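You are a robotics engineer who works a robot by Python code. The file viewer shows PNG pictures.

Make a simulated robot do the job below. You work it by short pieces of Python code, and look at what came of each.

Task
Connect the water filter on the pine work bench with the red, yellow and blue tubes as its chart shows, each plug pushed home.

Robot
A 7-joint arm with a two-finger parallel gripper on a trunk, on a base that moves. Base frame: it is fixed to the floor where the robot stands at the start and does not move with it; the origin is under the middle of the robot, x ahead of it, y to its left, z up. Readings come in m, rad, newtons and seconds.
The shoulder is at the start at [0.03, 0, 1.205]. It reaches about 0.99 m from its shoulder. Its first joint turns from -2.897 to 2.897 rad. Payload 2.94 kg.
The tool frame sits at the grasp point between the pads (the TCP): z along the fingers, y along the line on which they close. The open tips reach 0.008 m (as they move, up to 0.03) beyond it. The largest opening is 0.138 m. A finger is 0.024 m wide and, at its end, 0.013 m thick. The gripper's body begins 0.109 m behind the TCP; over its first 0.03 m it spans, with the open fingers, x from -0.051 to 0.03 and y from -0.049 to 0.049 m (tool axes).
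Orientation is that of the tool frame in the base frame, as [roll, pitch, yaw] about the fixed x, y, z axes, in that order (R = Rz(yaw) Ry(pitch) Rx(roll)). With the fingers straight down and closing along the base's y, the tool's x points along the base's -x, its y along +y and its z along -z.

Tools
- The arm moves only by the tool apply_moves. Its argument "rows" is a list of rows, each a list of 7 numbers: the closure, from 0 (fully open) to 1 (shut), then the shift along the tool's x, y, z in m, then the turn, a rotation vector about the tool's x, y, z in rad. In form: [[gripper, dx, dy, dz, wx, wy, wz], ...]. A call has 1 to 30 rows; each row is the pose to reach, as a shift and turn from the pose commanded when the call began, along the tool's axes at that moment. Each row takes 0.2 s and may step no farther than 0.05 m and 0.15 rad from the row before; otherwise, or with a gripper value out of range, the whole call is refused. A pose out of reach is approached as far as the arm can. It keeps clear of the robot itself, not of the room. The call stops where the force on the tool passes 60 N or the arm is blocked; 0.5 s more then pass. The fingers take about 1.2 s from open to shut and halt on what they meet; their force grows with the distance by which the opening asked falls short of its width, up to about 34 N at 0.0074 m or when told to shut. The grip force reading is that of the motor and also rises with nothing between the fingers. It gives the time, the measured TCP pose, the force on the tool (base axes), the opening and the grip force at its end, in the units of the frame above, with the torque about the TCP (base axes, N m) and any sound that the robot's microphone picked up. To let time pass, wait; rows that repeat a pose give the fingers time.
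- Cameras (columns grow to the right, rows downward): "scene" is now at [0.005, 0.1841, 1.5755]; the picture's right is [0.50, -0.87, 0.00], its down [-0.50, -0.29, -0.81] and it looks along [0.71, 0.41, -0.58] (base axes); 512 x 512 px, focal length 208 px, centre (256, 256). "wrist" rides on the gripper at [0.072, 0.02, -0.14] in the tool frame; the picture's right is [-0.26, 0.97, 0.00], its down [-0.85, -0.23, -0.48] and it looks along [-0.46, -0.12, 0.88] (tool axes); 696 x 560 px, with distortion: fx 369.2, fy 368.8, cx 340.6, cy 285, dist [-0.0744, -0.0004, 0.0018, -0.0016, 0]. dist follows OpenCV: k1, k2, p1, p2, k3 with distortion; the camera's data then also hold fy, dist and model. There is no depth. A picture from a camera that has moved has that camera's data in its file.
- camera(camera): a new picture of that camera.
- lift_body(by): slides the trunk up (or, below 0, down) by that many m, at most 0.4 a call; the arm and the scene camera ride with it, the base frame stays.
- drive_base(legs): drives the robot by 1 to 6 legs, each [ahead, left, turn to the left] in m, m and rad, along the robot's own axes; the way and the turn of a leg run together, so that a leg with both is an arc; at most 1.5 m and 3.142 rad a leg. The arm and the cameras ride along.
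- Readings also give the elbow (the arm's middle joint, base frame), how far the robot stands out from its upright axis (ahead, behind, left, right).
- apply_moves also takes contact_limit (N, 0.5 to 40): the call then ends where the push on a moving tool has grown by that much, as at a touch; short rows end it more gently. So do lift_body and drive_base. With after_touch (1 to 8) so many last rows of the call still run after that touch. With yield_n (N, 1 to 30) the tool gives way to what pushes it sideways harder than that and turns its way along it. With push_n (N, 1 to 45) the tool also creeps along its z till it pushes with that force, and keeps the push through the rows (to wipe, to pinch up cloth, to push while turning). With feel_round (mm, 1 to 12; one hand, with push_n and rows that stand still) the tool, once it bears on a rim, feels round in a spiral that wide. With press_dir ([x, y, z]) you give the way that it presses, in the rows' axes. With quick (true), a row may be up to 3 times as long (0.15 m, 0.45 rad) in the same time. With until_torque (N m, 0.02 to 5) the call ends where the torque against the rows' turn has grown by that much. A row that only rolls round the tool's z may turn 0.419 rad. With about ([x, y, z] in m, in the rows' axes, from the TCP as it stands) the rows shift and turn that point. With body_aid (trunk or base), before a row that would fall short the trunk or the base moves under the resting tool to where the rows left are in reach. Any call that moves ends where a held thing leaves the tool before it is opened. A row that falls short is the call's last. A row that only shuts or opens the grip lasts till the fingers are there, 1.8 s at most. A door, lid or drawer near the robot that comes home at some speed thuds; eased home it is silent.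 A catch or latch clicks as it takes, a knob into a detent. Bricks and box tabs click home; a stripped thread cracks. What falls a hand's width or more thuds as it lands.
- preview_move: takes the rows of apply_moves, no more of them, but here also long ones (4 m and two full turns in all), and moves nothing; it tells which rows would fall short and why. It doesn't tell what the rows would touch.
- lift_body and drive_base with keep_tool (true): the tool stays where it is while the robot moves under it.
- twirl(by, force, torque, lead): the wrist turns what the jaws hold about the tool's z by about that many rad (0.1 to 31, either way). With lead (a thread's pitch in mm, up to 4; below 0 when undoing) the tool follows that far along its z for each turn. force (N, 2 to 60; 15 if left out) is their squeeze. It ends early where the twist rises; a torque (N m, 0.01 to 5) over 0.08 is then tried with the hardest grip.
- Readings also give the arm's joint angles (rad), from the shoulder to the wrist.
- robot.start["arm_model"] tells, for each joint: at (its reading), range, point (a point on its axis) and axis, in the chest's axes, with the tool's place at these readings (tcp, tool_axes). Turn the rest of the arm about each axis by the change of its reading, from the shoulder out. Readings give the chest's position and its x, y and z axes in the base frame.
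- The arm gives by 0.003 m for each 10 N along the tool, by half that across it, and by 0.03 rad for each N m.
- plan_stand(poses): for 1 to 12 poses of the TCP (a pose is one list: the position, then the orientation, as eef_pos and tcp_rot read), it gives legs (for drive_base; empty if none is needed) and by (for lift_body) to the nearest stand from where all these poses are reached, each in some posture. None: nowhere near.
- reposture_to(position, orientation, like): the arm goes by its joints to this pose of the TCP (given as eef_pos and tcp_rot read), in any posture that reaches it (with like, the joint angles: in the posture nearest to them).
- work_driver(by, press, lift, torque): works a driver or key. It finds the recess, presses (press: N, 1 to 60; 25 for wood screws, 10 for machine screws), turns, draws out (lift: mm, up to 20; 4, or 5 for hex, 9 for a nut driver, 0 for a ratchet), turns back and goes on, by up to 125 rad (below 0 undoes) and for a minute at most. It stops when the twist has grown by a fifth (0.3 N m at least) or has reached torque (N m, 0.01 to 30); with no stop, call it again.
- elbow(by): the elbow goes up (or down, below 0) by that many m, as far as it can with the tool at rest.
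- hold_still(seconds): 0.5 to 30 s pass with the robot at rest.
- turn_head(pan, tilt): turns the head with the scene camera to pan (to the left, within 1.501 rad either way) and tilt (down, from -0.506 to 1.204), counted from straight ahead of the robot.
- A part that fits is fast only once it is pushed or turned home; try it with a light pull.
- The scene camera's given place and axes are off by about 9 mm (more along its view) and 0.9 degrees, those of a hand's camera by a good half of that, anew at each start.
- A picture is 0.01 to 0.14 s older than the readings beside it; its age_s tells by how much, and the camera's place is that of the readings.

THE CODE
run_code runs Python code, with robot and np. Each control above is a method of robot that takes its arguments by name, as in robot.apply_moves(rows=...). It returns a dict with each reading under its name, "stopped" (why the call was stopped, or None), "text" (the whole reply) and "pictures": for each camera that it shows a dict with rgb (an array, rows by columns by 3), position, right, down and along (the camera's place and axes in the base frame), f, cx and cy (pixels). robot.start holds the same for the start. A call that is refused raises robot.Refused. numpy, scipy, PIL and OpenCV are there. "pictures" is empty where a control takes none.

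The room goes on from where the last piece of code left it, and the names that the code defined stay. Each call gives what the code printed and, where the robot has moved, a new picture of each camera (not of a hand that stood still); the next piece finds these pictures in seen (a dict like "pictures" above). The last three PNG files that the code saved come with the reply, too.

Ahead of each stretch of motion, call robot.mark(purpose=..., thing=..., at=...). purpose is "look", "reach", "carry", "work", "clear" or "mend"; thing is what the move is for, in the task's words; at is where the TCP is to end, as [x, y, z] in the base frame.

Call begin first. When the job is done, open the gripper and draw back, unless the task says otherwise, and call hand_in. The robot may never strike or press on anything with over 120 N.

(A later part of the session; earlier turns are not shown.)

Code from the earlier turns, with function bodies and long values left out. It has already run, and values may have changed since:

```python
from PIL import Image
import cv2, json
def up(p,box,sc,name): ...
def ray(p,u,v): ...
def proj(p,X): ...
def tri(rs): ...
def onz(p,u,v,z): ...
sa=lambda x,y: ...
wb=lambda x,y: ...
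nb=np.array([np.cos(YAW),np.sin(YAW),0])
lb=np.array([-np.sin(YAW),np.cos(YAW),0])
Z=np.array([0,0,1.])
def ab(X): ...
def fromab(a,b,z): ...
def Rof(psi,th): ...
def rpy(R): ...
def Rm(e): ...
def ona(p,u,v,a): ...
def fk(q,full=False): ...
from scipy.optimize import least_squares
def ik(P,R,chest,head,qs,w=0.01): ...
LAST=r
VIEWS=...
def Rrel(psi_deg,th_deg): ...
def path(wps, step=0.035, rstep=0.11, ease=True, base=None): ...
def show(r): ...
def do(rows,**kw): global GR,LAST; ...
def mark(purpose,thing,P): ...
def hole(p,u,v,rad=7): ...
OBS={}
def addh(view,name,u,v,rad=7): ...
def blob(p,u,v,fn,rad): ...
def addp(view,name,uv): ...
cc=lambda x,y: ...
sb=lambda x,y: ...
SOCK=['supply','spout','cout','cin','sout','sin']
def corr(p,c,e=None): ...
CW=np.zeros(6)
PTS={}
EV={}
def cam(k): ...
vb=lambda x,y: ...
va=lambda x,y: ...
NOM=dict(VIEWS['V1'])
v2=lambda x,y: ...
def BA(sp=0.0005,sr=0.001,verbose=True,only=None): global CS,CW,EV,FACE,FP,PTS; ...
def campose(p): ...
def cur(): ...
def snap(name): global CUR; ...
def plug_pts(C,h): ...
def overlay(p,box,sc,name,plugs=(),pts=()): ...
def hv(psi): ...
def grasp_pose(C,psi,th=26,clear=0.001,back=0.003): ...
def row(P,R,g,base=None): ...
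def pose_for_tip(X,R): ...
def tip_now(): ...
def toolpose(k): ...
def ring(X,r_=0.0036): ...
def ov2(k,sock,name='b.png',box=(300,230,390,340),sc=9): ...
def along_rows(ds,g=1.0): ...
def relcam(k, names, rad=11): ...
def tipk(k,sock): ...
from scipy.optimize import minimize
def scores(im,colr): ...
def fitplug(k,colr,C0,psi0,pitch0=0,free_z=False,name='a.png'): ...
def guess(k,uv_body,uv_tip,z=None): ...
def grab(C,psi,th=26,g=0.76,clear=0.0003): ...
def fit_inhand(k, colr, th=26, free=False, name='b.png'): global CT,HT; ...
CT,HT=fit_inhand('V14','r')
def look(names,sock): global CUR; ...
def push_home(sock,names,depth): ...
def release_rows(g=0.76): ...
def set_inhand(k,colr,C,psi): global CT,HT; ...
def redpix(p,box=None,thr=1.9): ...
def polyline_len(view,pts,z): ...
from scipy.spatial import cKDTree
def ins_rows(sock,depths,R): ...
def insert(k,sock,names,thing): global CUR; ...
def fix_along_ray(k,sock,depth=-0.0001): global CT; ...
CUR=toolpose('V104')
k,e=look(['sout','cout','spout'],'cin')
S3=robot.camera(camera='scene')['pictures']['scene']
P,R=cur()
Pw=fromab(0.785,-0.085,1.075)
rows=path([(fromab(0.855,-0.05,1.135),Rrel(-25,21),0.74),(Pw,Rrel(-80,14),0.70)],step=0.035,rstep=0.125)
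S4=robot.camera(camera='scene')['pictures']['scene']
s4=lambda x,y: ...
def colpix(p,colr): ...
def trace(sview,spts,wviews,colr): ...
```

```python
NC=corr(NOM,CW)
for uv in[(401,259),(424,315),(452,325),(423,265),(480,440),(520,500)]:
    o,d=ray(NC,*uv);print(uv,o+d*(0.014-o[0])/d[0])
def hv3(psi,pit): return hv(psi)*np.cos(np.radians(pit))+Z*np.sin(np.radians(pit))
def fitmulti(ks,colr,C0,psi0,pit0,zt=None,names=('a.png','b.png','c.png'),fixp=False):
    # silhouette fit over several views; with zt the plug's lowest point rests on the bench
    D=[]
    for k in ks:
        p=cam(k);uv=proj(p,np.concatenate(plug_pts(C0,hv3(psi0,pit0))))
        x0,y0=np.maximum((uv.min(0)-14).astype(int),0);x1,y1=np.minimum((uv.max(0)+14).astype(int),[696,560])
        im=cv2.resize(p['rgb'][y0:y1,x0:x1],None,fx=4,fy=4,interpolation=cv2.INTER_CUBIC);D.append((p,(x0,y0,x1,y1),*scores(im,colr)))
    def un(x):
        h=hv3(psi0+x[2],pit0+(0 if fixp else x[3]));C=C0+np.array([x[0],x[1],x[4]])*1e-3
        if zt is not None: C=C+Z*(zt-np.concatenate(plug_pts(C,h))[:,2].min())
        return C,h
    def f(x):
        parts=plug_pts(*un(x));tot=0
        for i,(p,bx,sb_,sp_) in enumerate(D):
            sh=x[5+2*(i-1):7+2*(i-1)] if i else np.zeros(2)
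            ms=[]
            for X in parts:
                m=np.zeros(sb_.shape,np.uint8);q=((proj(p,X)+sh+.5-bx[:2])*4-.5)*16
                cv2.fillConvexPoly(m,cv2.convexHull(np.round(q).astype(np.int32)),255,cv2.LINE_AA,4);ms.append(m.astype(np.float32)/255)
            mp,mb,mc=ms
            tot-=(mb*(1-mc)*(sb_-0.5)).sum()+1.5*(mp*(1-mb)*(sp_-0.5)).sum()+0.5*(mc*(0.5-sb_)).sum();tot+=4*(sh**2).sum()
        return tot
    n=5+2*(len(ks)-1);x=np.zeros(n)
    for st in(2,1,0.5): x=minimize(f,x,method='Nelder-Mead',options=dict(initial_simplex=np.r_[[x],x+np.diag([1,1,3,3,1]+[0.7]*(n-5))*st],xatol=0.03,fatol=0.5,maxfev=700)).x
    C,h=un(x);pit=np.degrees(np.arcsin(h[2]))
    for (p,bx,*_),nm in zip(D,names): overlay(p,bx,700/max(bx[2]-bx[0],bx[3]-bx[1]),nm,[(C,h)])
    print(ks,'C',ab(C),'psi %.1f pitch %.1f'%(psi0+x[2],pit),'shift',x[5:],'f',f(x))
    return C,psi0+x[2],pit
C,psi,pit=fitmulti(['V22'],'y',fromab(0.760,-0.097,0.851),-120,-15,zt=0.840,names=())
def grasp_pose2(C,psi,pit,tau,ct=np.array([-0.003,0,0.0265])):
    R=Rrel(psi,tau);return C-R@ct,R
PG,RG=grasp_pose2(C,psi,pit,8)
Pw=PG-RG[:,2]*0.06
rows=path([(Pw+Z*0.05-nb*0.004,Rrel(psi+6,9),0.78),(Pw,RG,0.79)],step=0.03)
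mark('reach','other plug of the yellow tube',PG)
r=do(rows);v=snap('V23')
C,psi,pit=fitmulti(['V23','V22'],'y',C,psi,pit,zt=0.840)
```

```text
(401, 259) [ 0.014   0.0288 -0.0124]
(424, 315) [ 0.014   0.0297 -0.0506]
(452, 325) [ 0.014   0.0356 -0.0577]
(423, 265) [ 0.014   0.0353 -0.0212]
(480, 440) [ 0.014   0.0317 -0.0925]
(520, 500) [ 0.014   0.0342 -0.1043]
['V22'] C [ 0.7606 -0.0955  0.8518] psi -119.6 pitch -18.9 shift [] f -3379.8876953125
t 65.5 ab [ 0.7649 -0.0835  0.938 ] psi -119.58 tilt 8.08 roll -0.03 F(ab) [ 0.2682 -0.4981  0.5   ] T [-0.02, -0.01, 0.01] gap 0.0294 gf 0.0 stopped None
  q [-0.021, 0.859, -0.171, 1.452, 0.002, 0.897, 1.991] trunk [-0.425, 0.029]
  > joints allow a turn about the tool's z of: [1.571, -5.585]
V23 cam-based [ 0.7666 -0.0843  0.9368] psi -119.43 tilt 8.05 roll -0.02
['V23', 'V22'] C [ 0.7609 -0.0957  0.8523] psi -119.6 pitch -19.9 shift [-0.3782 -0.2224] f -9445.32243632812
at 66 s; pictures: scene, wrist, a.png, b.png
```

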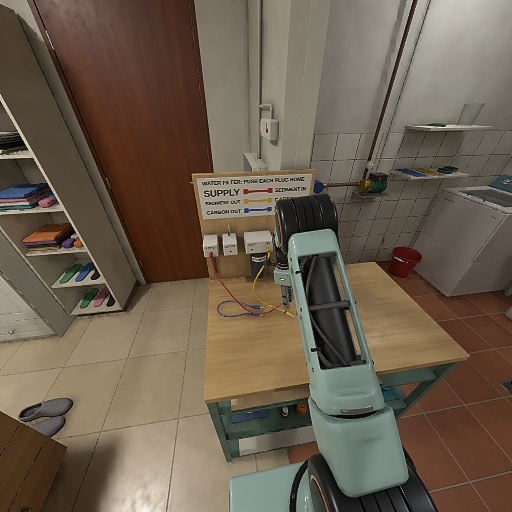

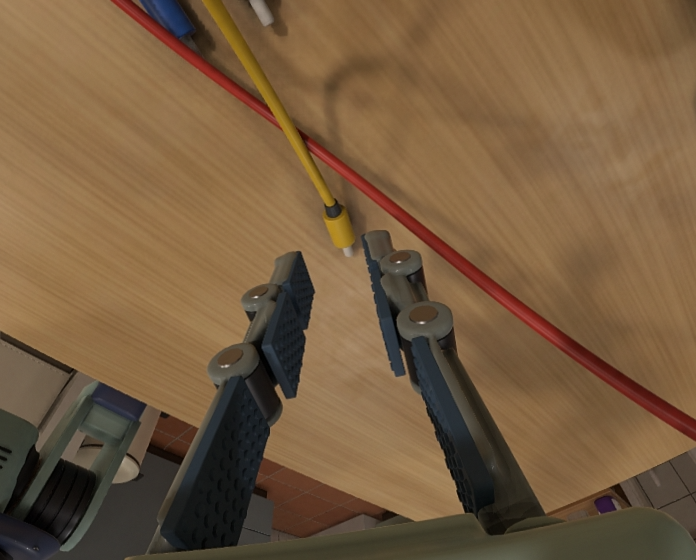

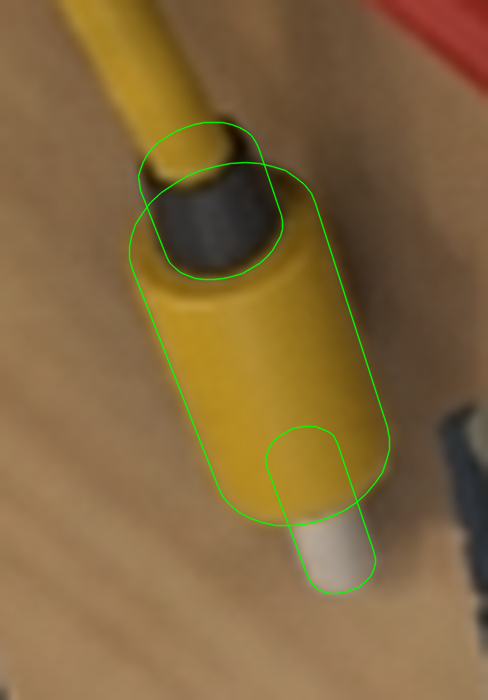

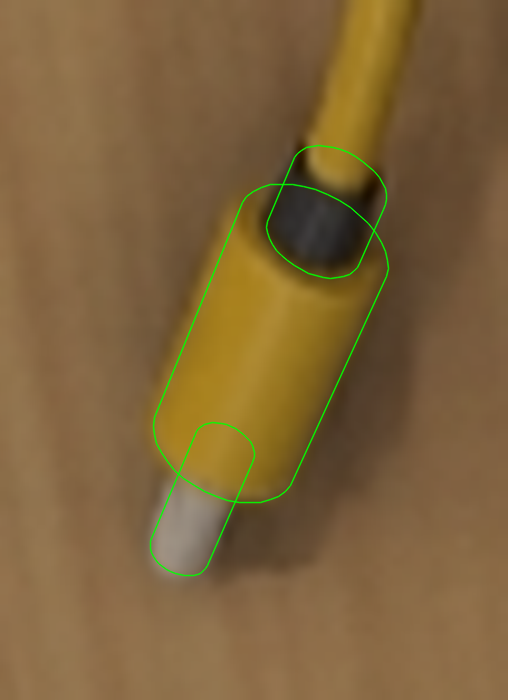

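```python
_=fitmulti(['V18','V17'],'y',fromab(0.6475,-0.2876,0.8475),-144.3,0,zt=0.840,names=())
PG,RG=grasp_pose2(C,psi,pit,7)
def trace2(k1,uvs,k2,colr,rng=(0.05,0.45)):
    T=cKDTree(colpix(VIEWS[k2],colr));out=[]
    for q in uvs:
        o,d=ray(cam(k1),*q);X=o+np.outer(np.linspace(*rng,801),d);X=X[X[:,2]>0.84]
        c=cam(k2);X=X[((X-c['position'])@c['along'])/np.linalg.norm(X-c['position'],axis=1)>0.6]
        i=np.where(T.query(proj(c,X))[0]<0.8)[0]
        if len(i): out.append(X[int(np.median(i))])
    return np.array(out)
RT=trace2('V23',[(250,101),(330,160),(380,198),(430,238),(480,278),(530,317),(580,353)],'V22','r')
for X in RT: print(ab(X),RG.T@(X-PG))
print(ab(PG))
```

```text
['V18', 'V17'] C [ 0.6474 -0.2876  0.8474] psi -144.6 pitch -1.0 shift [ 0.9682 -0.3352] f -9625.681619780053
[ 0.7812 -0.0109  0.8567] [ 0.0795 -0.0243  0.012 ]
[ 0.7927 -0.0561  0.8796] [ 0.0434  0.0081 -0.0067]
[ 0.7994 -0.0833  0.8931] [ 0.0216  0.0273 -0.0176]
[ 0.807  -0.1051  0.9153] [ 0.0037  0.0447 -0.0378]
[ 0.8143 -0.122   0.9378] [-0.01    0.0595 -0.0588]
[ 0.8216 -0.1299  0.9626] [-0.0163  0.0697 -0.083 ]
[ 0.764  -0.0903  0.8782]
at 66 s; pictures: none, as the robot has not moved
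```

```python
pit=-19.2
CT0=np.array([-0.004,0,0.022])
PG,RG=grasp_pose2(C,psi,pit,1.5,CT0)
for X in RT[1:5]: print(RG.T@(X-PG))
rows=path([(PG+RG@np.array([-0.006,-0.001,-0.035]),RG,0.815),(PG+RG@np.array([-0.003,0,-0.016]),RG,0.815)],step=0.02)
r=do(rows);v=snap('V24')
C2,psi2,pit2=fitmulti(['V24'],'y',C,psi,pit,zt=0.840)
P,R=cur();print(R.T@(C2-P))
```

```text
[ 0.0453  0.0081 -0.0066]
[ 0.0247  0.0273 -0.0196]
[ 0.0089  0.0447 -0.0413]
[-0.0028  0.0595 -0.0635]
t 66.7 ab [ 0.7595 -0.0915  0.8908] psi -119.81 tilt 1.43 roll 0.09 F(ab) [ 1.0632  1.4559 -0.4   ] T [-0.03, -0.04, -0.05] gap 0.0265 gf 0.1 stopped None
  q [0.086, 0.899, -0.101, 1.522, 0.082, 0.733, 1.883] trunk [-0.425, 0.029]
  > joints allow a turn about the tool's z of: [1.745, -5.585]
V24 cam-based [ 0.7628 -0.0916  0.8903] psi -119.75 tilt 1.48 roll 0.22
['V24'] C [ 0.7623 -0.0953  0.8516] psi -119.2 pitch -18.4 shift [] f -8585.41796875
[-0.0025  0.0012  0.0388]
at 67 s; pictures: scene, wrist, a.png
```

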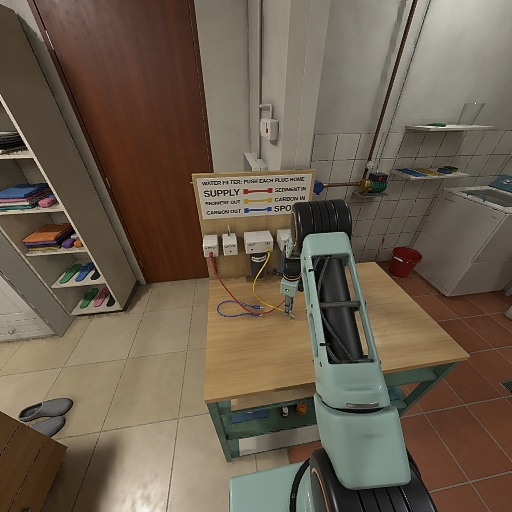

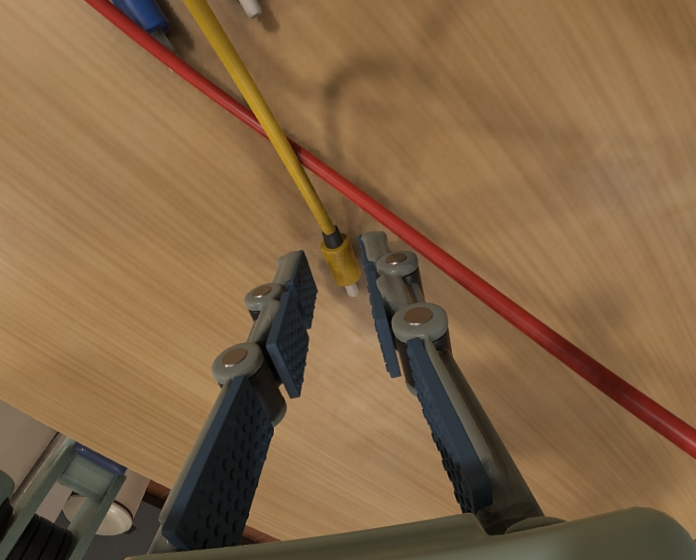

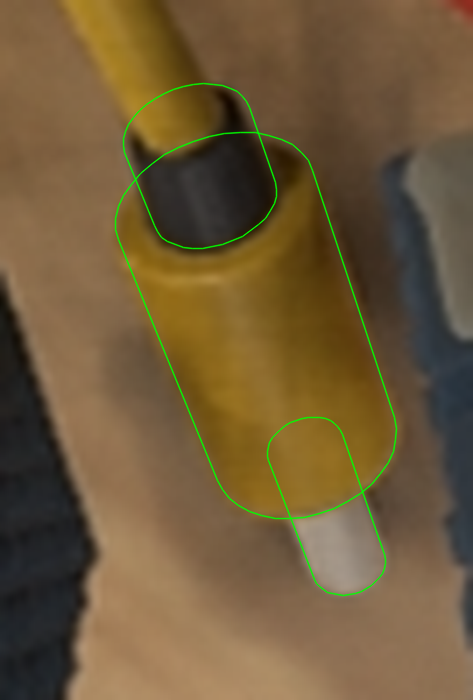

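```python
zprev=(cur()[0][2]+LAST['eef_pos'][2])/2-cur()[0][2]
C,psi=C2,psi2;pit=-19.0
PG,RG=grasp_pose2(C,psi,pit,1.5,CT0)
r=do([row(PG+RG@np.array([-0.001,0,-0.008]),RG,0.815),row(PG-RG[:,2]*0.001,RG,0.815),row(PG,RG,0.85),row(PG,RG,1.0)]);v=snap('V25')
def set_inhand2(k,colr,C,h,zpred):
    global CT,HT
    P,R=cur();zs=[P[2],LAST['eef_pos'][2],zpred];print('z estimates',zs)
    P=P.copy();P[2]=np.mean(zs)
    CT=R.T@(C-P);print(CT);CT[1]=0;HT=R.T@h;HT[1]=0;HT/=np.linalg.norm(HT)
    CT,HT=fit_inhand(k,colr)
set_inhand2('V25','y',C,hv3(psi,pit),PG[2]+zprev)
```

```text
t 68.0 ab [ 0.7619 -0.0922  0.8733] psi -119.47 tilt 1.55 roll -0.26 F(ab) [-0.9578  0.2874 -0.6   ] T [-0.01, -0.01, -0.03] gap 0.0148 gf 33.8 stopped None
  q [0.087, 0.941, -0.099, 1.496, 0.086, 0.723, 1.876] trunk [-0.425, 0.029]
  > joints allow a turn about the tool's z of: [1.745, -5.585]
V25 cam-based [ 0.7639 -0.0918  0.8733] psi -119.39 tilt 1.64 roll -0.24
z estimates [np.float64(0.8732962528646481), 0.8733, np.float64(0.8737368866693773)]
[-0.0033  0.0004  0.0219]
V25 in hand [-0.0048 -0.0001  0.0225] [-0.9358  0.      0.3525] x [ 1.6808 -0.0913]
at 68 s; pictures: scene, wrist, b.png
```

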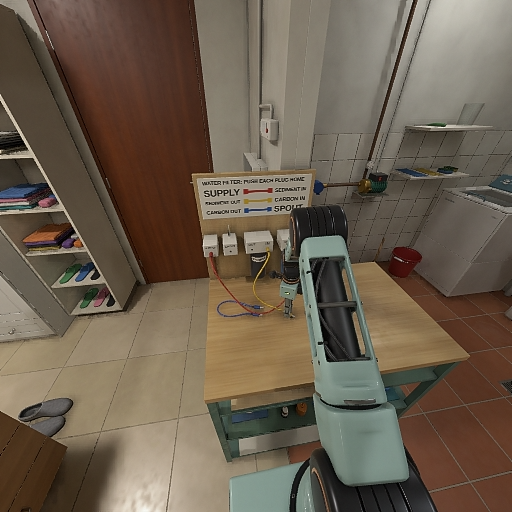

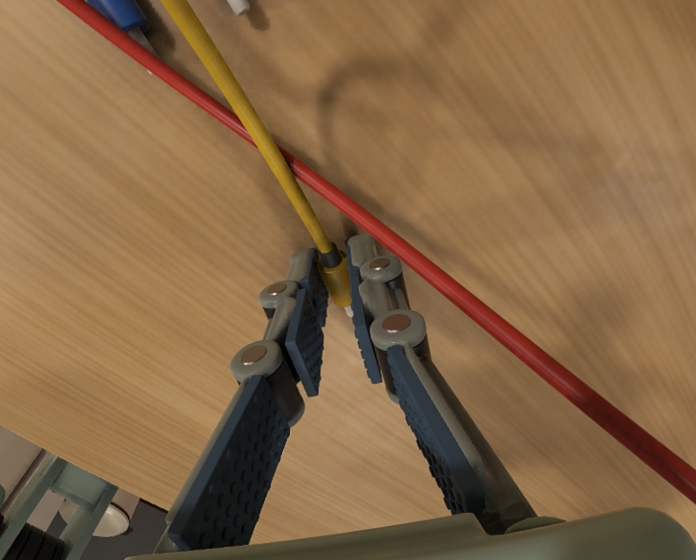

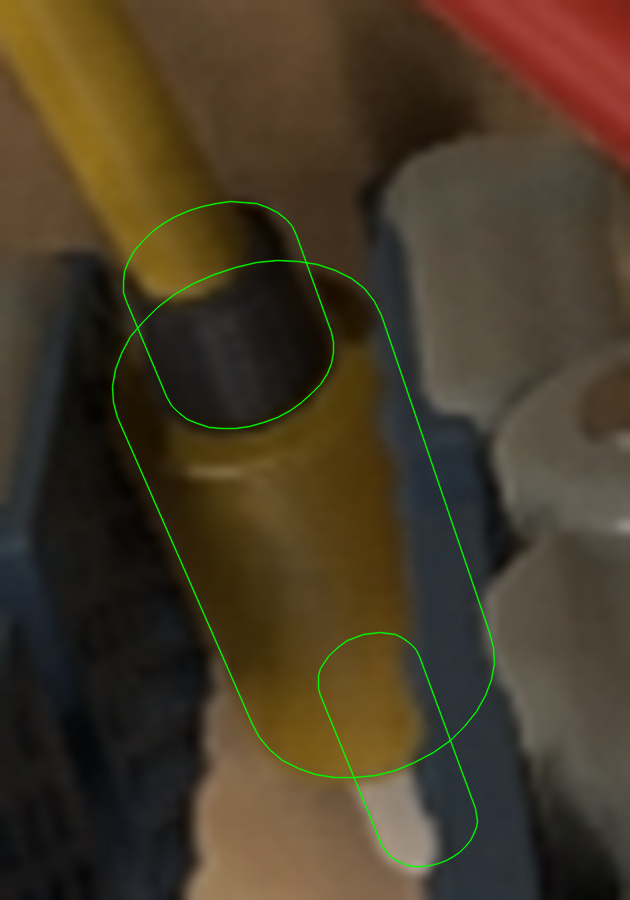

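```python
CT[2]-=0.0003
TH=np.degrees(np.arcsin(HT[2]));RI=Rrel(0,TH)
Pp=pose_for_tip(PTS['sout']-nb*0.010+lb*0.002,RI);print(ab(Pp),TH)
wps=[(fromab(0.757,-0.097,0.93),Rrel(-112,4),1.0),(fromab(0.76,-0.112,1.03),Rrel(-75,12),1.0),(fromab(0.81,-0.122,1.085),Rrel(-28,TH-1),1.0),(fromab(0.865,-0.12,1.09),Rrel(-4,TH),1.0),(Pp,RI,1.0)]
rows=path(wps,step=0.03,rstep=0.125)
print(len(rows),robot.preview_move(rows=rows)['text'])
mark('carry','yellow tube plug to SEDIMENT OUT',Pp)
r=do(rows);v=snap('V26')
print({n:proj(cam('V26'),PTS[n])[0] for n in SOCK})
ov2('V26','sout')
```

```text
[ 0.9016 -0.1183  1.0886] 20.640076587318095
20 every row is in reach
t 72.4 ab [ 0.899  -0.1186  1.0896] psi 0.11 tilt 21.08 roll -0.03 F(ab) [-0.4693 -0.1724  0.    ] T [0.01, -0.02, -0.01] gap 0.0148 gf 33.6 stopped None
  q [0.436, 0.77, 0.41, 1.236, -0.293, 0.827, -0.024] trunk [-0.425, 0.029]
  > joints allow a turn about the tool's z of: [3.665, -3.316]
V26 cam-based [ 0.8991 -0.1172  1.0892] psi 0.13 tilt 21.19 roll -0.07
{'supply': array([839.194 , 204.1494]), 'spout': array([774.1231, 223.9891]), 'cout': array([630.7511, 259.3868]), 'cin': array([509.2948, 287.8101]), 'sout': array([351.3   , 323.6077]), 'sin': array([239.845 , 348.2249])}
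at 72 s; pictures: scene, wrist, b.png
```

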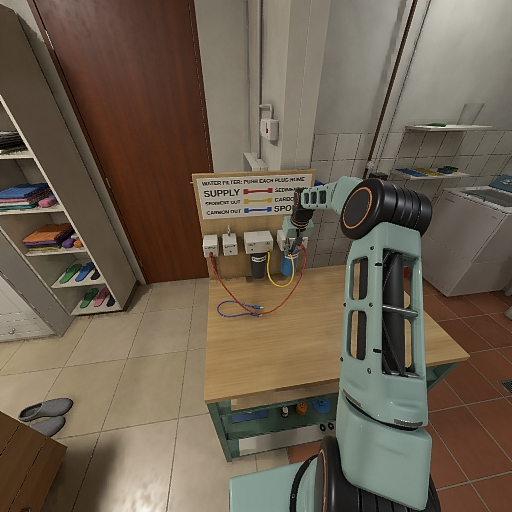

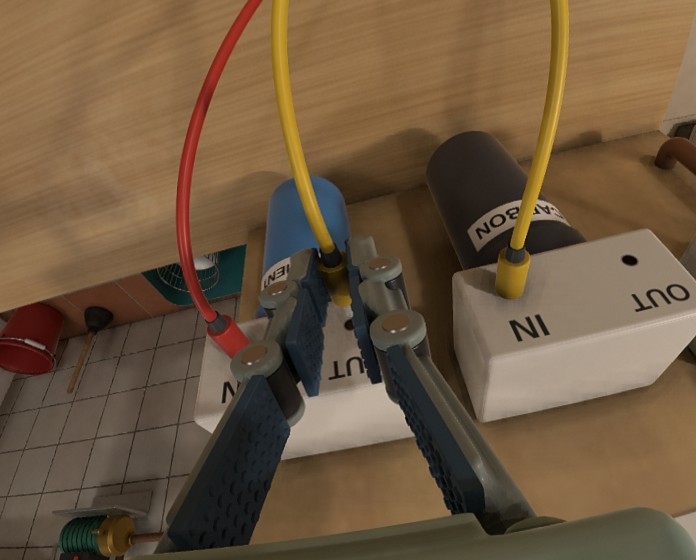

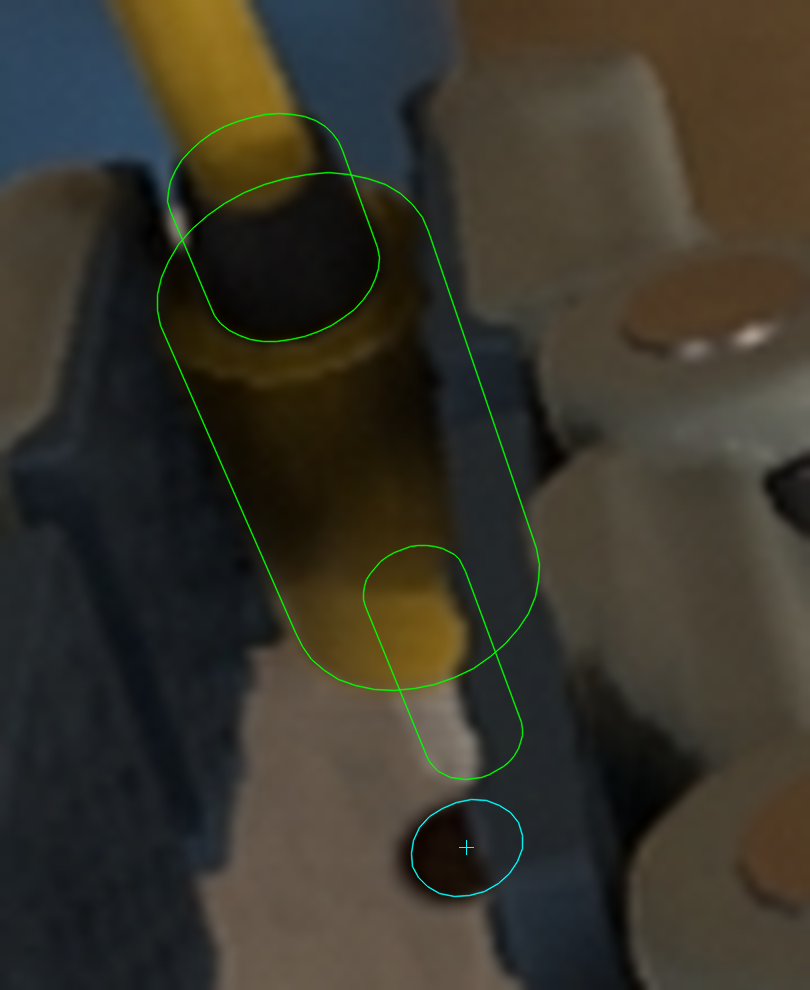

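```python
addh('V26','cout',629,260,12);addp('V26','sout',(300+458/9-.5,230+855/9-.5))
def refit(k):
    names=[n for n in SOCK if k in OBS[n]]
    def f(e):
        p=corr(VIEWS[k],CW,e)
        return np.r_[e[:3]/0.0009,e[3:]/0.0015,np.concatenate([(proj(p,PTS[n])[0]-OBS[n][k])/0.3 for n in names])]
    EV[k]=least_squares(f,np.zeros(6),x_scale=0.001).x
refit('V26')
a_=np.arcsin(HT[2])-np.radians(1.0);HT=np.array([-np.cos(a_),0,np.sin(a_)])
tipk('V26','sout')
def insert(k,sock,names,thing):
    global CUR
    CUR=toolpose(k);R=Rrel(0,np.degrees(np.arcsin(HT[2])))
    mark('work',thing,pose_for_tip(PTS[sock]+nb*0.0148,R))
    d0=ab(tip_now()[0]-PTS[sock])[0]
    r=do(ins_rows(sock,[d for d in(-0.009,-0.006,-0.004,-0.002,0.001,0.004,0.007) if d>d0+0.002],R),contact_limit=6)
    k,e=look(names,sock)
    if e[0]<2.8 or np.hypot(e[1],e[2])>1.8: print('NOT IN');ov2(k,sock);return False
    return push_home(sock,names,e[0])
ok=insert('V26','sout',['cout'],'yellow tube plug into SEDIMENT OUT')
```

```text
V26 cout [629.221  259.8958] 12.7
V26 tip-socket [-12.8087   3.7751   1.4598]
t 74.1 ab [ 0.9172 -0.1221  1.0898] psi -0.08 tilt 19.42 roll 0.09 F(ab) [-5.2106 -0.316   1.1   ] T [-0.03, 0.01, 0.01] gap 0.0148 gf 33.9 stopped None
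  q [0.4, 0.857, 0.401, 1.063, -0.295, 0.941, -0.042] trunk [-0.425, 0.029]
  > joints allow a turn about the tool's z of: [3.491, -3.316]
V108 cam-based [ 0.9165 -0.121   1.089 ] psi 0.07 tilt 19.20 roll 0.20
V108 cout off [-1.4272 -0.6145] 13.0
V108 tip-socket [ 4.4258 -0.1459  0.4377]
t 75.6 ab [ 0.9282 -0.1216  1.0904] psi 0.02 tilt 18.68 roll 0.20 F(ab) [-12.6816  -0.1627   1.7   ] T [-0.02, 0.12, -0.01] gap 0.0148 gf 33.2 stopped None
  q [0.374, 0.906, 0.393, 0.967, -0.3, 0.995, -0.045] trunk [-0.425, 0.029]
  > joints allow a turn about the tool's z of: [3.491, -3.142]
  > heard: snap
V109 cam-based [ 0.9274 -0.1205  1.09  ] psi 0.01 tilt 18.68 roll 0.16
V109 cout off [0.7279 0.8423] 13.2
V109 tip-socket [14.9076 -0.3055  0.1383]
t 76.4 ab [ 0.9272 -0.1222  1.0883] psi -0.10 tilt 19.77 roll 0.02 F(ab) [ 7.6434 -1.6667  0.2   ] T [0.01, -0.17, -0.05] gap 0.0148 gf 33.7 stopped None
  q [0.387, 0.874, 0.394, 1.03, -0.297, 0.944, -0.04] trunk [-0.425, 0.029]
  > mean force: [7.18, 0.57, -0.69]
  > joints allow a turn about the tool's z of: [3.491, -3.142]
V110 cam-based [ 0.9282 -0.1198  1.0889] psi -0.02 tilt 19.84 roll 0.07
V110 cout off [0.374  1.5141] 13.3
V110 tip-socket [15.7876  0.5484 -0.3297]
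at 76 s; pictures: scene, wrist, b.png
```

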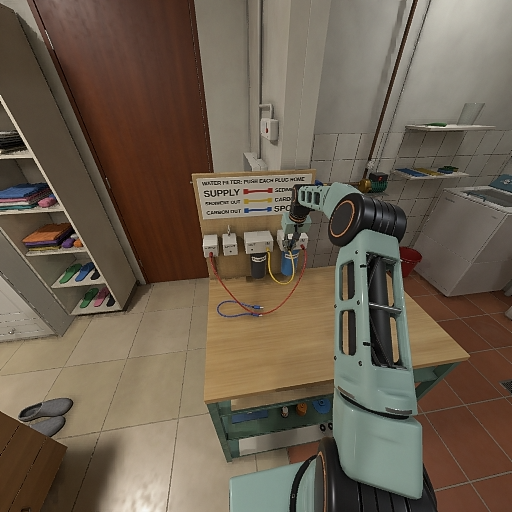

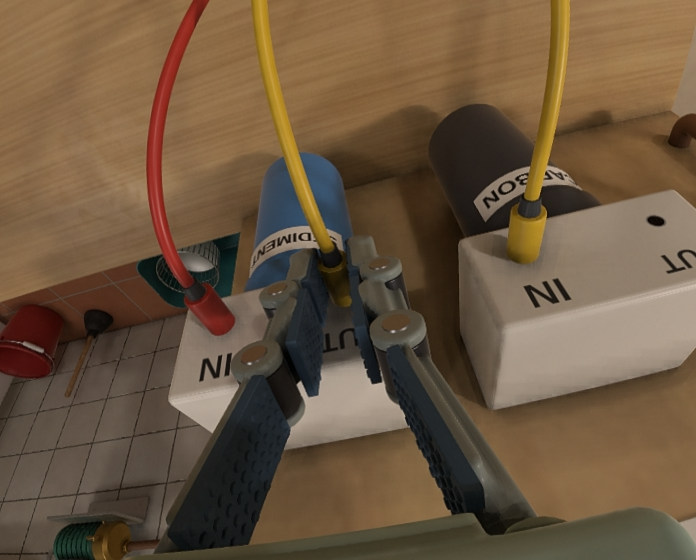

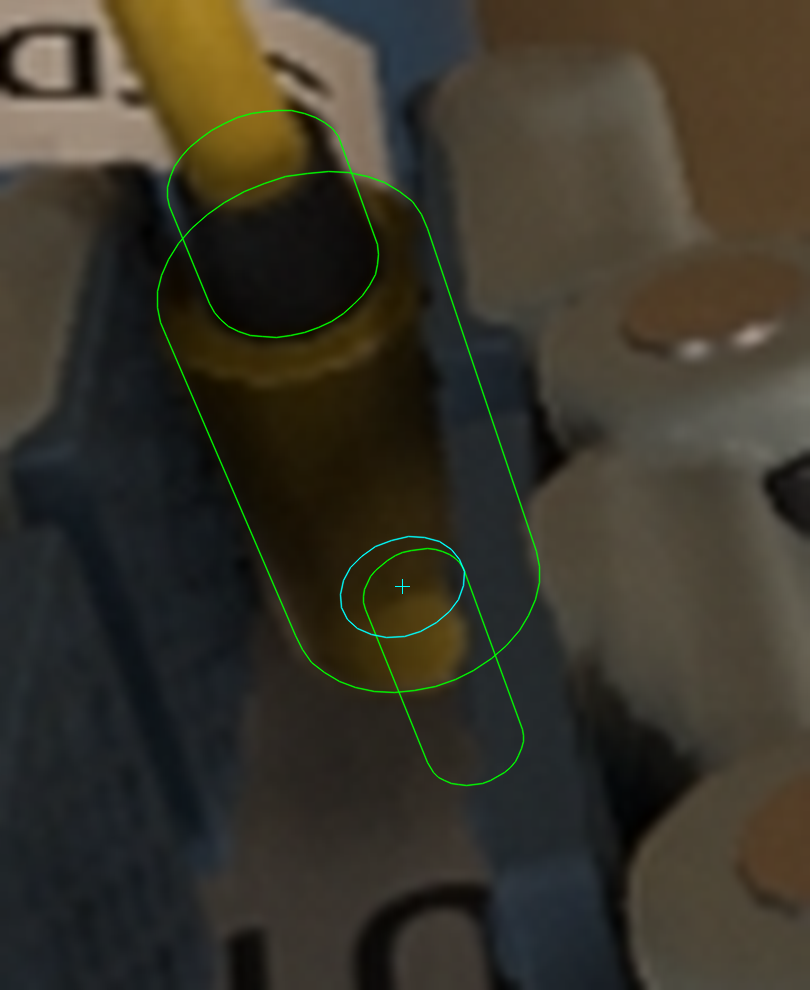

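```python
up(VIEWS['V21'],(570,270,696,400),7,'a.png');up(VIEWS['V1'],(470,360,560,460),8,'b.png');up(VIEWS['V20'],(596,330,696,500),6,'c.png')
```

```text
at 76 s; pictures: a.png, b.png, c.png
```

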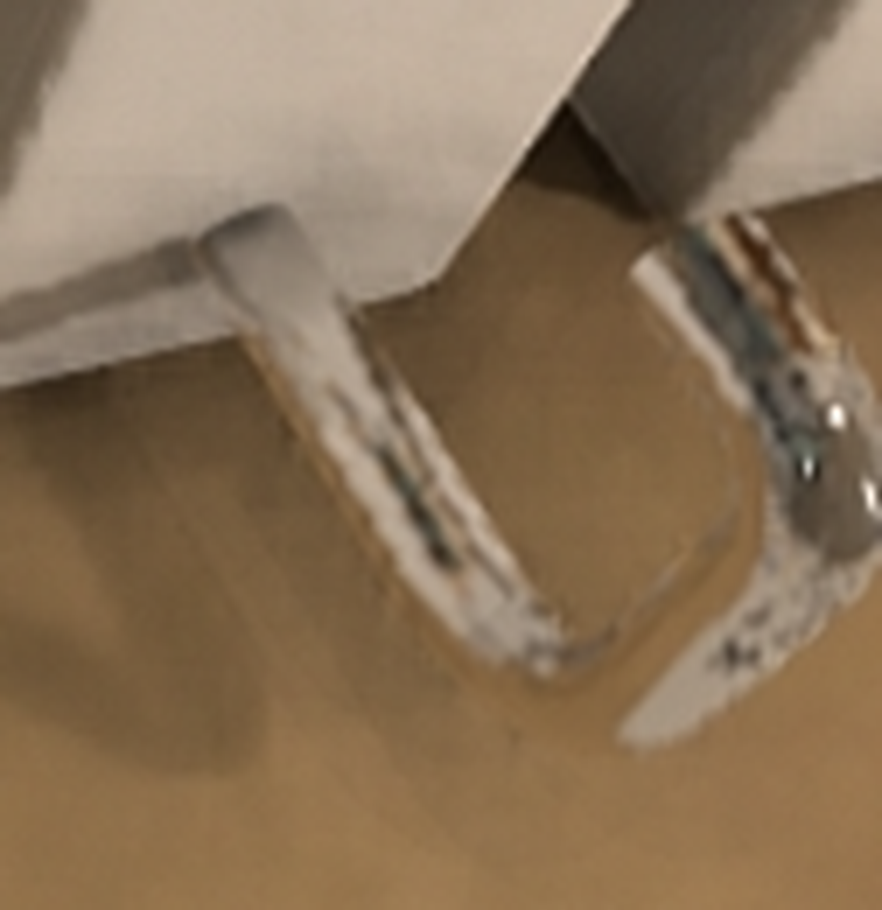

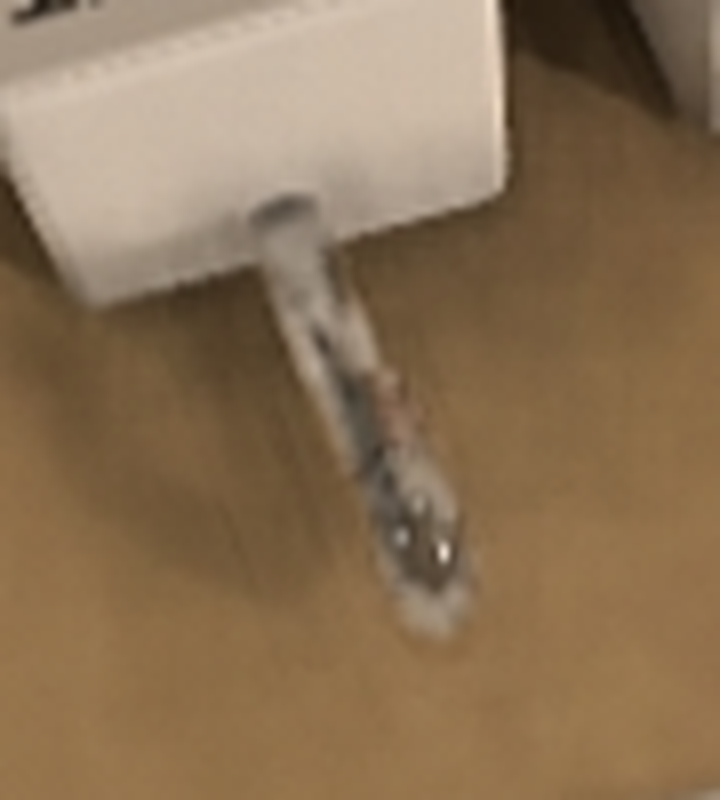

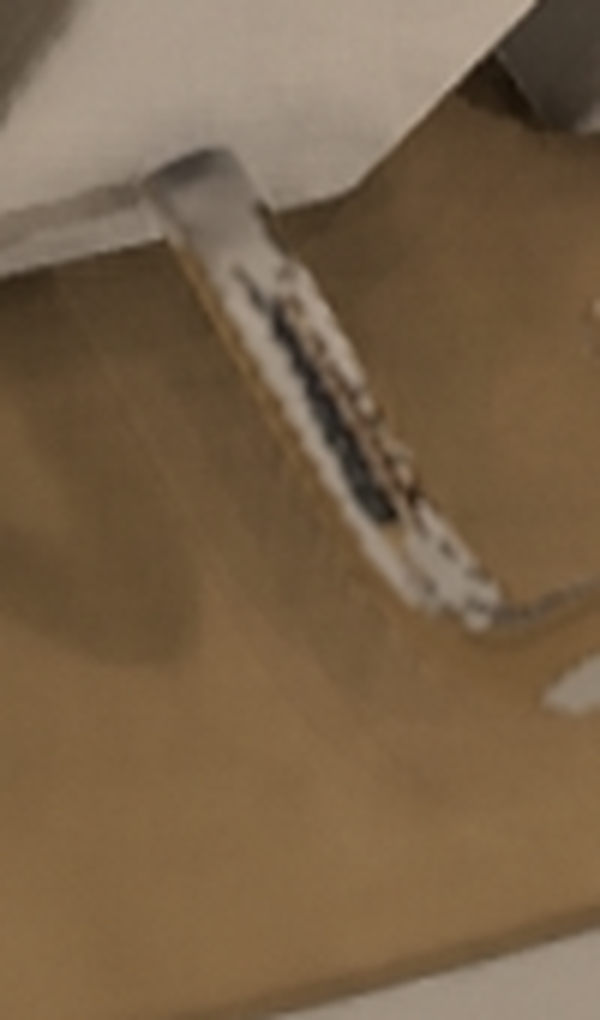

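```python
def onb(p,u,v,b):
    o,d=ray(p,u,v);return o+d*(b-o@lb)/(d@lb)
for nm,(x,y) in {'base':(250,240),'top1':(530,650),'top':(620,705),'top2':(830,560),'outlet':(690,235)}.items(): print(nm,ab(onb(cam('V21'),570+x/7-.5,270+y/7-.5,0.129)))
print('b2',ab(PTS['b2']),'b1',ab(PTS['b1']))
P,R=cur();mark('clear','yellow tube plug in SEDIMENT OUT',P-R[:,2]*0.04)
d=R.T@nb*0.0035
r=do([[0.76,*map(float,d),0,0,0],[0.76,*map(float,d+[0,0,-0.012]),0,0,0],[0.76,*map(float,d+[0,0,-0.04]),0,0,0]]);v=snap('V27')
PG,RG=grasp_pose(PTS['b2'],-105,17)
Pw=PG+Z*0.115+lb*0.012
rows=path([(fromab(0.865,-0.085,1.135),Rrel(-22,19),0.77),(fromab(0.825,0.035,1.095),Rrel(-85,17),0.79),(Pw,RG,0.80)],step=0.035,rstep=0.125)
print(ab(Pw),len(rows),robot.preview_move(rows=rows)['text'])
mark('reach','blue tube plug',PG)
r=do(rows);v=snap('V28')
Image.fromarray(VIEWS['V27']['rgb']).save('b.png')
```

```text
base [1.0182 0.129  1.1106]
top1 [1.0143 0.129  1.1557]
top [1.0071 0.129  1.164 ]
top2 [0.9753 0.129  1.1668]
outlet [0.9676 0.129  1.1436]
b2 [0.8193 0.0347 0.8479] b1 [0.7807 0.0462 0.8479]
t 77.5 ab [ 0.9132 -0.1212  1.1255] psi -0.13 tilt 19.31 roll 0.09 F(ab) [ 1.2643  0.0383 -0.1   ] T [-0.02, 0.01, 0.03] gap 0.0338 gf 0.0 stopped None
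  q [0.398, 0.813, 0.403, 1.037, -0.278, 1.007, -0.049] trunk [-0.425, 0.029]
  > joints allow a turn about the tool's z of: [3.491, -3.142]
V27 cam-based [ 0.9132 -0.1196  1.124 ] psi 0.04 tilt 19.31 roll 0.06
[0.822  0.0569 0.9886] 16 every row is in reach
t 81.0 ab [0.8215 0.0557 0.9911] psi -105.49 tilt 16.84 roll -0.03 F(ab) [0.4215 0.7088 0.9   ] T [-0.01, 0.05, 0.03] gap 0.0279 gf 0.0 stopped None
  q [-0.244, 0.983, -0.087, 1.049, -0.201, 1.253, 2.11] trunk [-0.425, 0.029]
  > joints allow a turn about the tool's z of: [1.222, -5.411]
V28 cam-based [0.8243 0.0547 0.9916] psi -105.32 tilt 16.84 roll -0.07
at 81 s; pictures: scene, wrist, b.png
```

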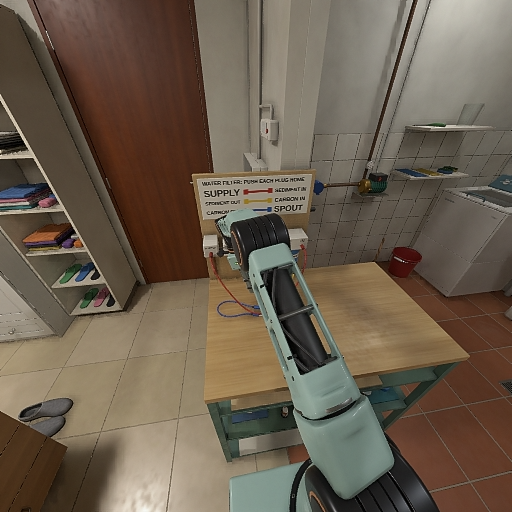

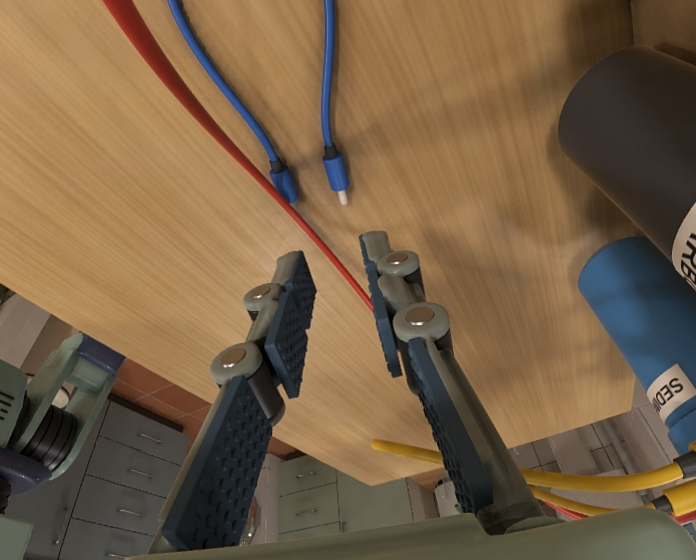

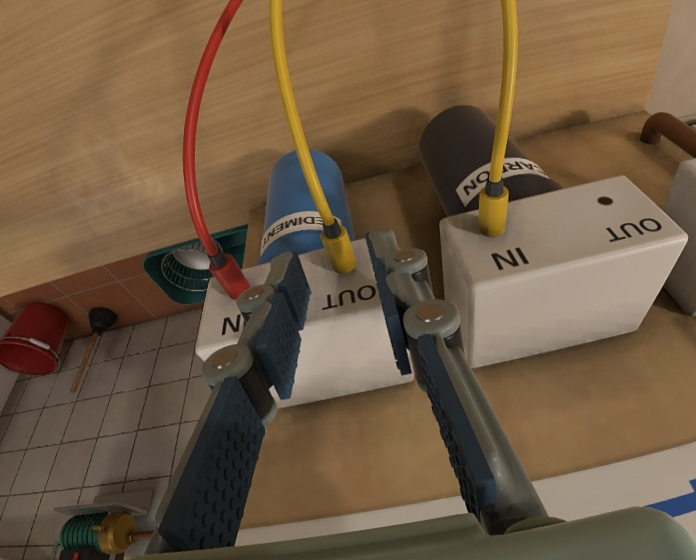

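```python
C,psi=fitplug('V28','b',*guess('V28',(336,172),(343,204)))
Cb1,pb1=fitplug('V28','b',PTS['b1'],-107,name='b.png')
S5=robot.camera(camera='scene')['pictures']['scene'];VIEWS['S5']=dict(S5)
def trace3(k1,uvs,k2,colr,rng=(0.05,0.45)):
    sb_,_=scores(VIEWS[k2]['rgb'],colr);v_,u_=np.nonzero(sb_>0.25);T=cKDTree(np.c_[u_,v_]);out=[]
    for q in uvs:
        o,d=ray(cam(k1),*q);X=o+np.outer(np.linspace(*rng,801),d);X=X[X[:,2]>0.84]
        i=np.where(T.query(proj(cam(k2),X))[0]<0.6)[0]
        if len(i): out.append(X[int(np.median(i))])
    return np.array(out)
uvs=[(122,10),(150,52),(180,90),(210,126),(240,158),(270,189),(300,222),(330,256),(360,292)]
for k in('S4','S5'): print(k,np.array([ab(X) for X in trace3('V28',uvs,k,'r')]))
RT=trace3('V28',uvs,'S4','r')
PG,RG=grasp_pose(C,psi,17)
print(np.array([RG.T@(X-PG) for X in RT]));print(RG.T@(Cb1-PG))
up(VIEWS['V28'],(240,130,380,260),6,'c.png')
```

```text
V28 b C [0.823  0.0344 0.8475] psi -107.0 pitch 0.0
V28 b C [0.7849 0.0463 0.8479] psi -104.7 pitch 0.0
S4 [[ 0.8309  0.1684  0.9912]
 [ 0.8228  0.1582  0.9754]
 [ 0.8127  0.1437  0.9523]
 [ 0.7992  0.1216  0.9204]
 [ 0.7869  0.0914  0.8874]
 [ 0.7812 -0.0257  0.8591]]
S5 [[0.8318 0.1681 0.9935]
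 [0.822  0.1582 0.9735]
 [0.8129 0.1437 0.9528]
 [0.7992 0.1216 0.9204]
 [0.7869 0.0914 0.8874]]
[[ 0.0801 -0.0317 -0.1479]
 [ 0.0731 -0.0365 -0.1292]
 [ 0.0637 -0.0419 -0.1022]
 [ 0.0491 -0.0483 -0.0644]
 [ 0.0277 -0.0513 -0.0233]
 [-0.0726 -0.0224  0.037 ]]
[-0.0026 -0.0399  0.0272]
at 81 s; pictures: a.png, b.png, c.png
```

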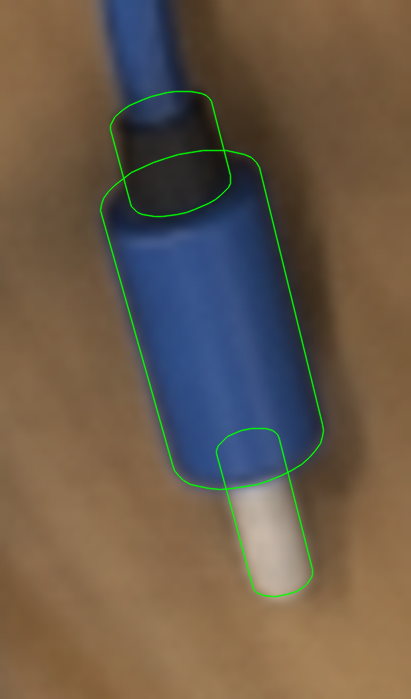

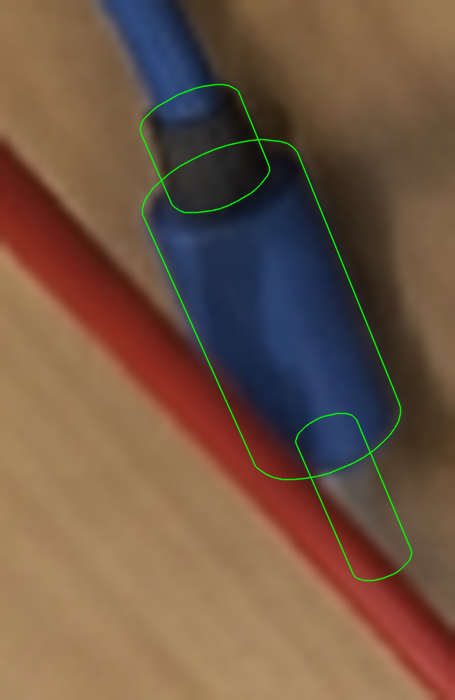

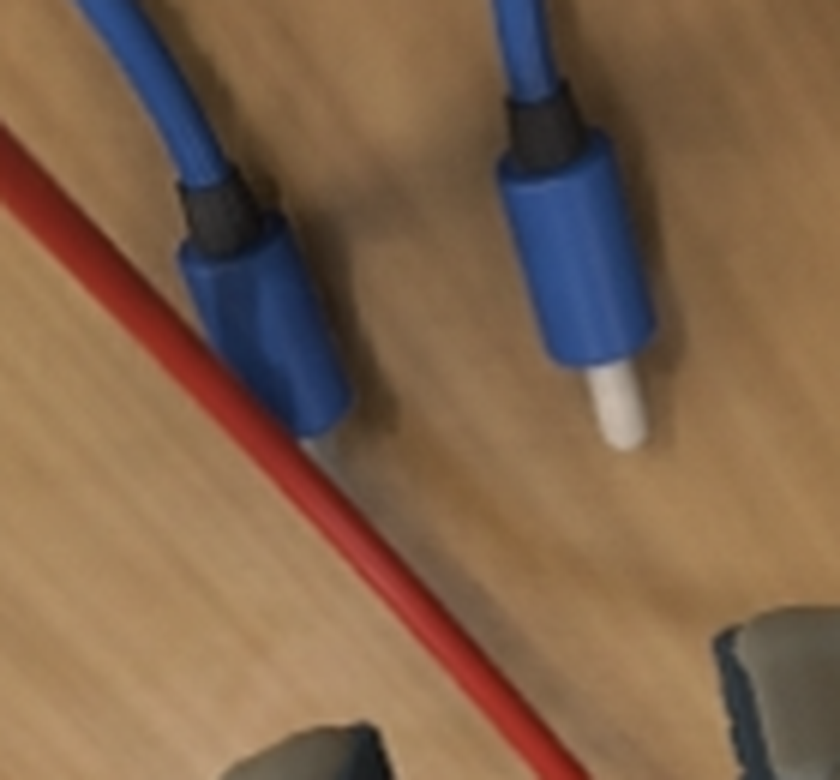

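```python
rows=path([(PG+Z*0.05+lb*0.008,RG,0.80),(PG-RG[:,2]*0.022,RG,0.80)],step=0.028)
r=do(rows);v=snap('V29')
C,psi=fitplug('V29','b',C,psi)
P,R=cur();print(R.T@(C-P))
```

```text
t 82.4 ab [0.8266 0.0515 0.8937] psi -106.85 tilt 16.85 roll -0.14 F(ab) [0.6801 0.5268 0.    ] T [0.01, -0.02, -0.03] gap 0.0279 gf 0.0 stopped None
  q [-0.227, 1.152, -0.075, 1.005, -0.209, 1.138, 2.161] trunk [-0.425, 0.029]
  > joints allow a turn about the tool's z of: [1.222, -5.411]
V29 cam-based [0.8281 0.0502 0.8933] psi -106.68 tilt 16.87 roll -0.22
V29 b C [0.8222 0.0332 0.8475] psi -106.9 pitch 0.0
[-0.0039 -0.0006  0.0491]
at 82 s; pictures: scene, wrist, a.png
```

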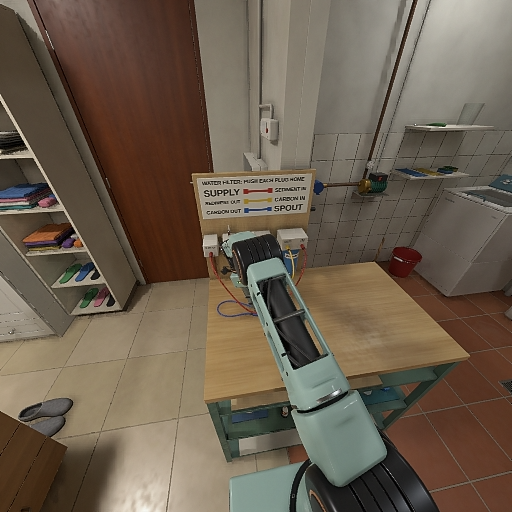

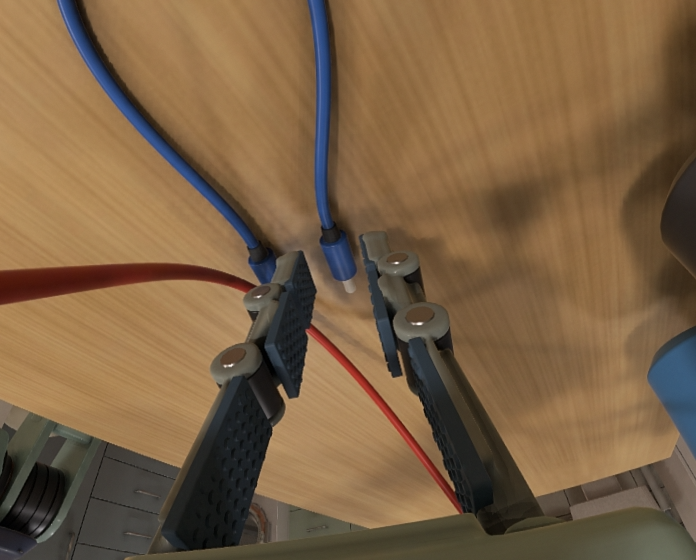

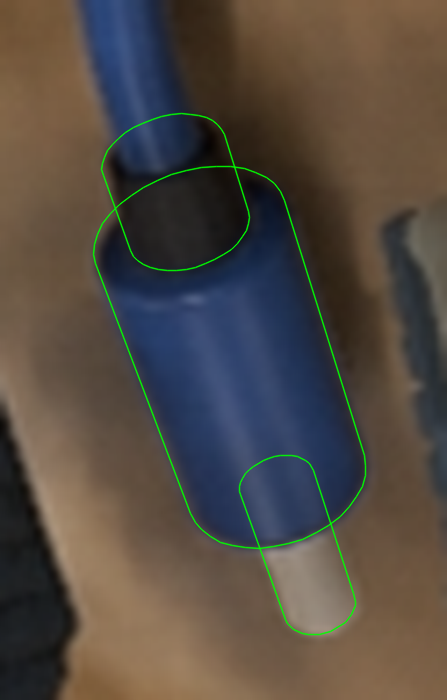

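```python
zprev=(LAST['eef_pos'][2]-cur()[0][2])/2
PG,RG=grasp_pose(C,psi,17,0.0003)
r=grab(C,psi,17,0.80);v=snap('V30')
set_inhand2('V30','b',C,hv(psi),PG[2]+zprev)
```

```text
t 83.8 ab [0.8259 0.0453 0.8736] psi -107.05 tilt 17.13 roll 0.14 F(ab) [-0.0958  0.0287  0.4   ] T [0.02, 0.0, 0.0] gap 0.0147 gf 34.1 stopped None
  q [-0.227, 1.176, -0.084, 1.019, -0.213, 1.096, 2.169] trunk [-0.425, 0.029]
  > joints allow a turn about the tool's z of: [1.222, -5.585]
V30 cam-based [0.8272 0.0437 0.8728] psi -106.88 tilt 17.25 roll 0.19
z estimates [np.float64(0.872814224079736), 0.8736, np.float64(0.8727137766485631)]
[-0.0034 -0.0018  0.0278]
V30 in hand [-0.0038  0.0002  0.0279] [-0.955   0.      0.2966] x [0.3999 0.1842]
at 84 s; pictures: scene, wrist, b.png
```

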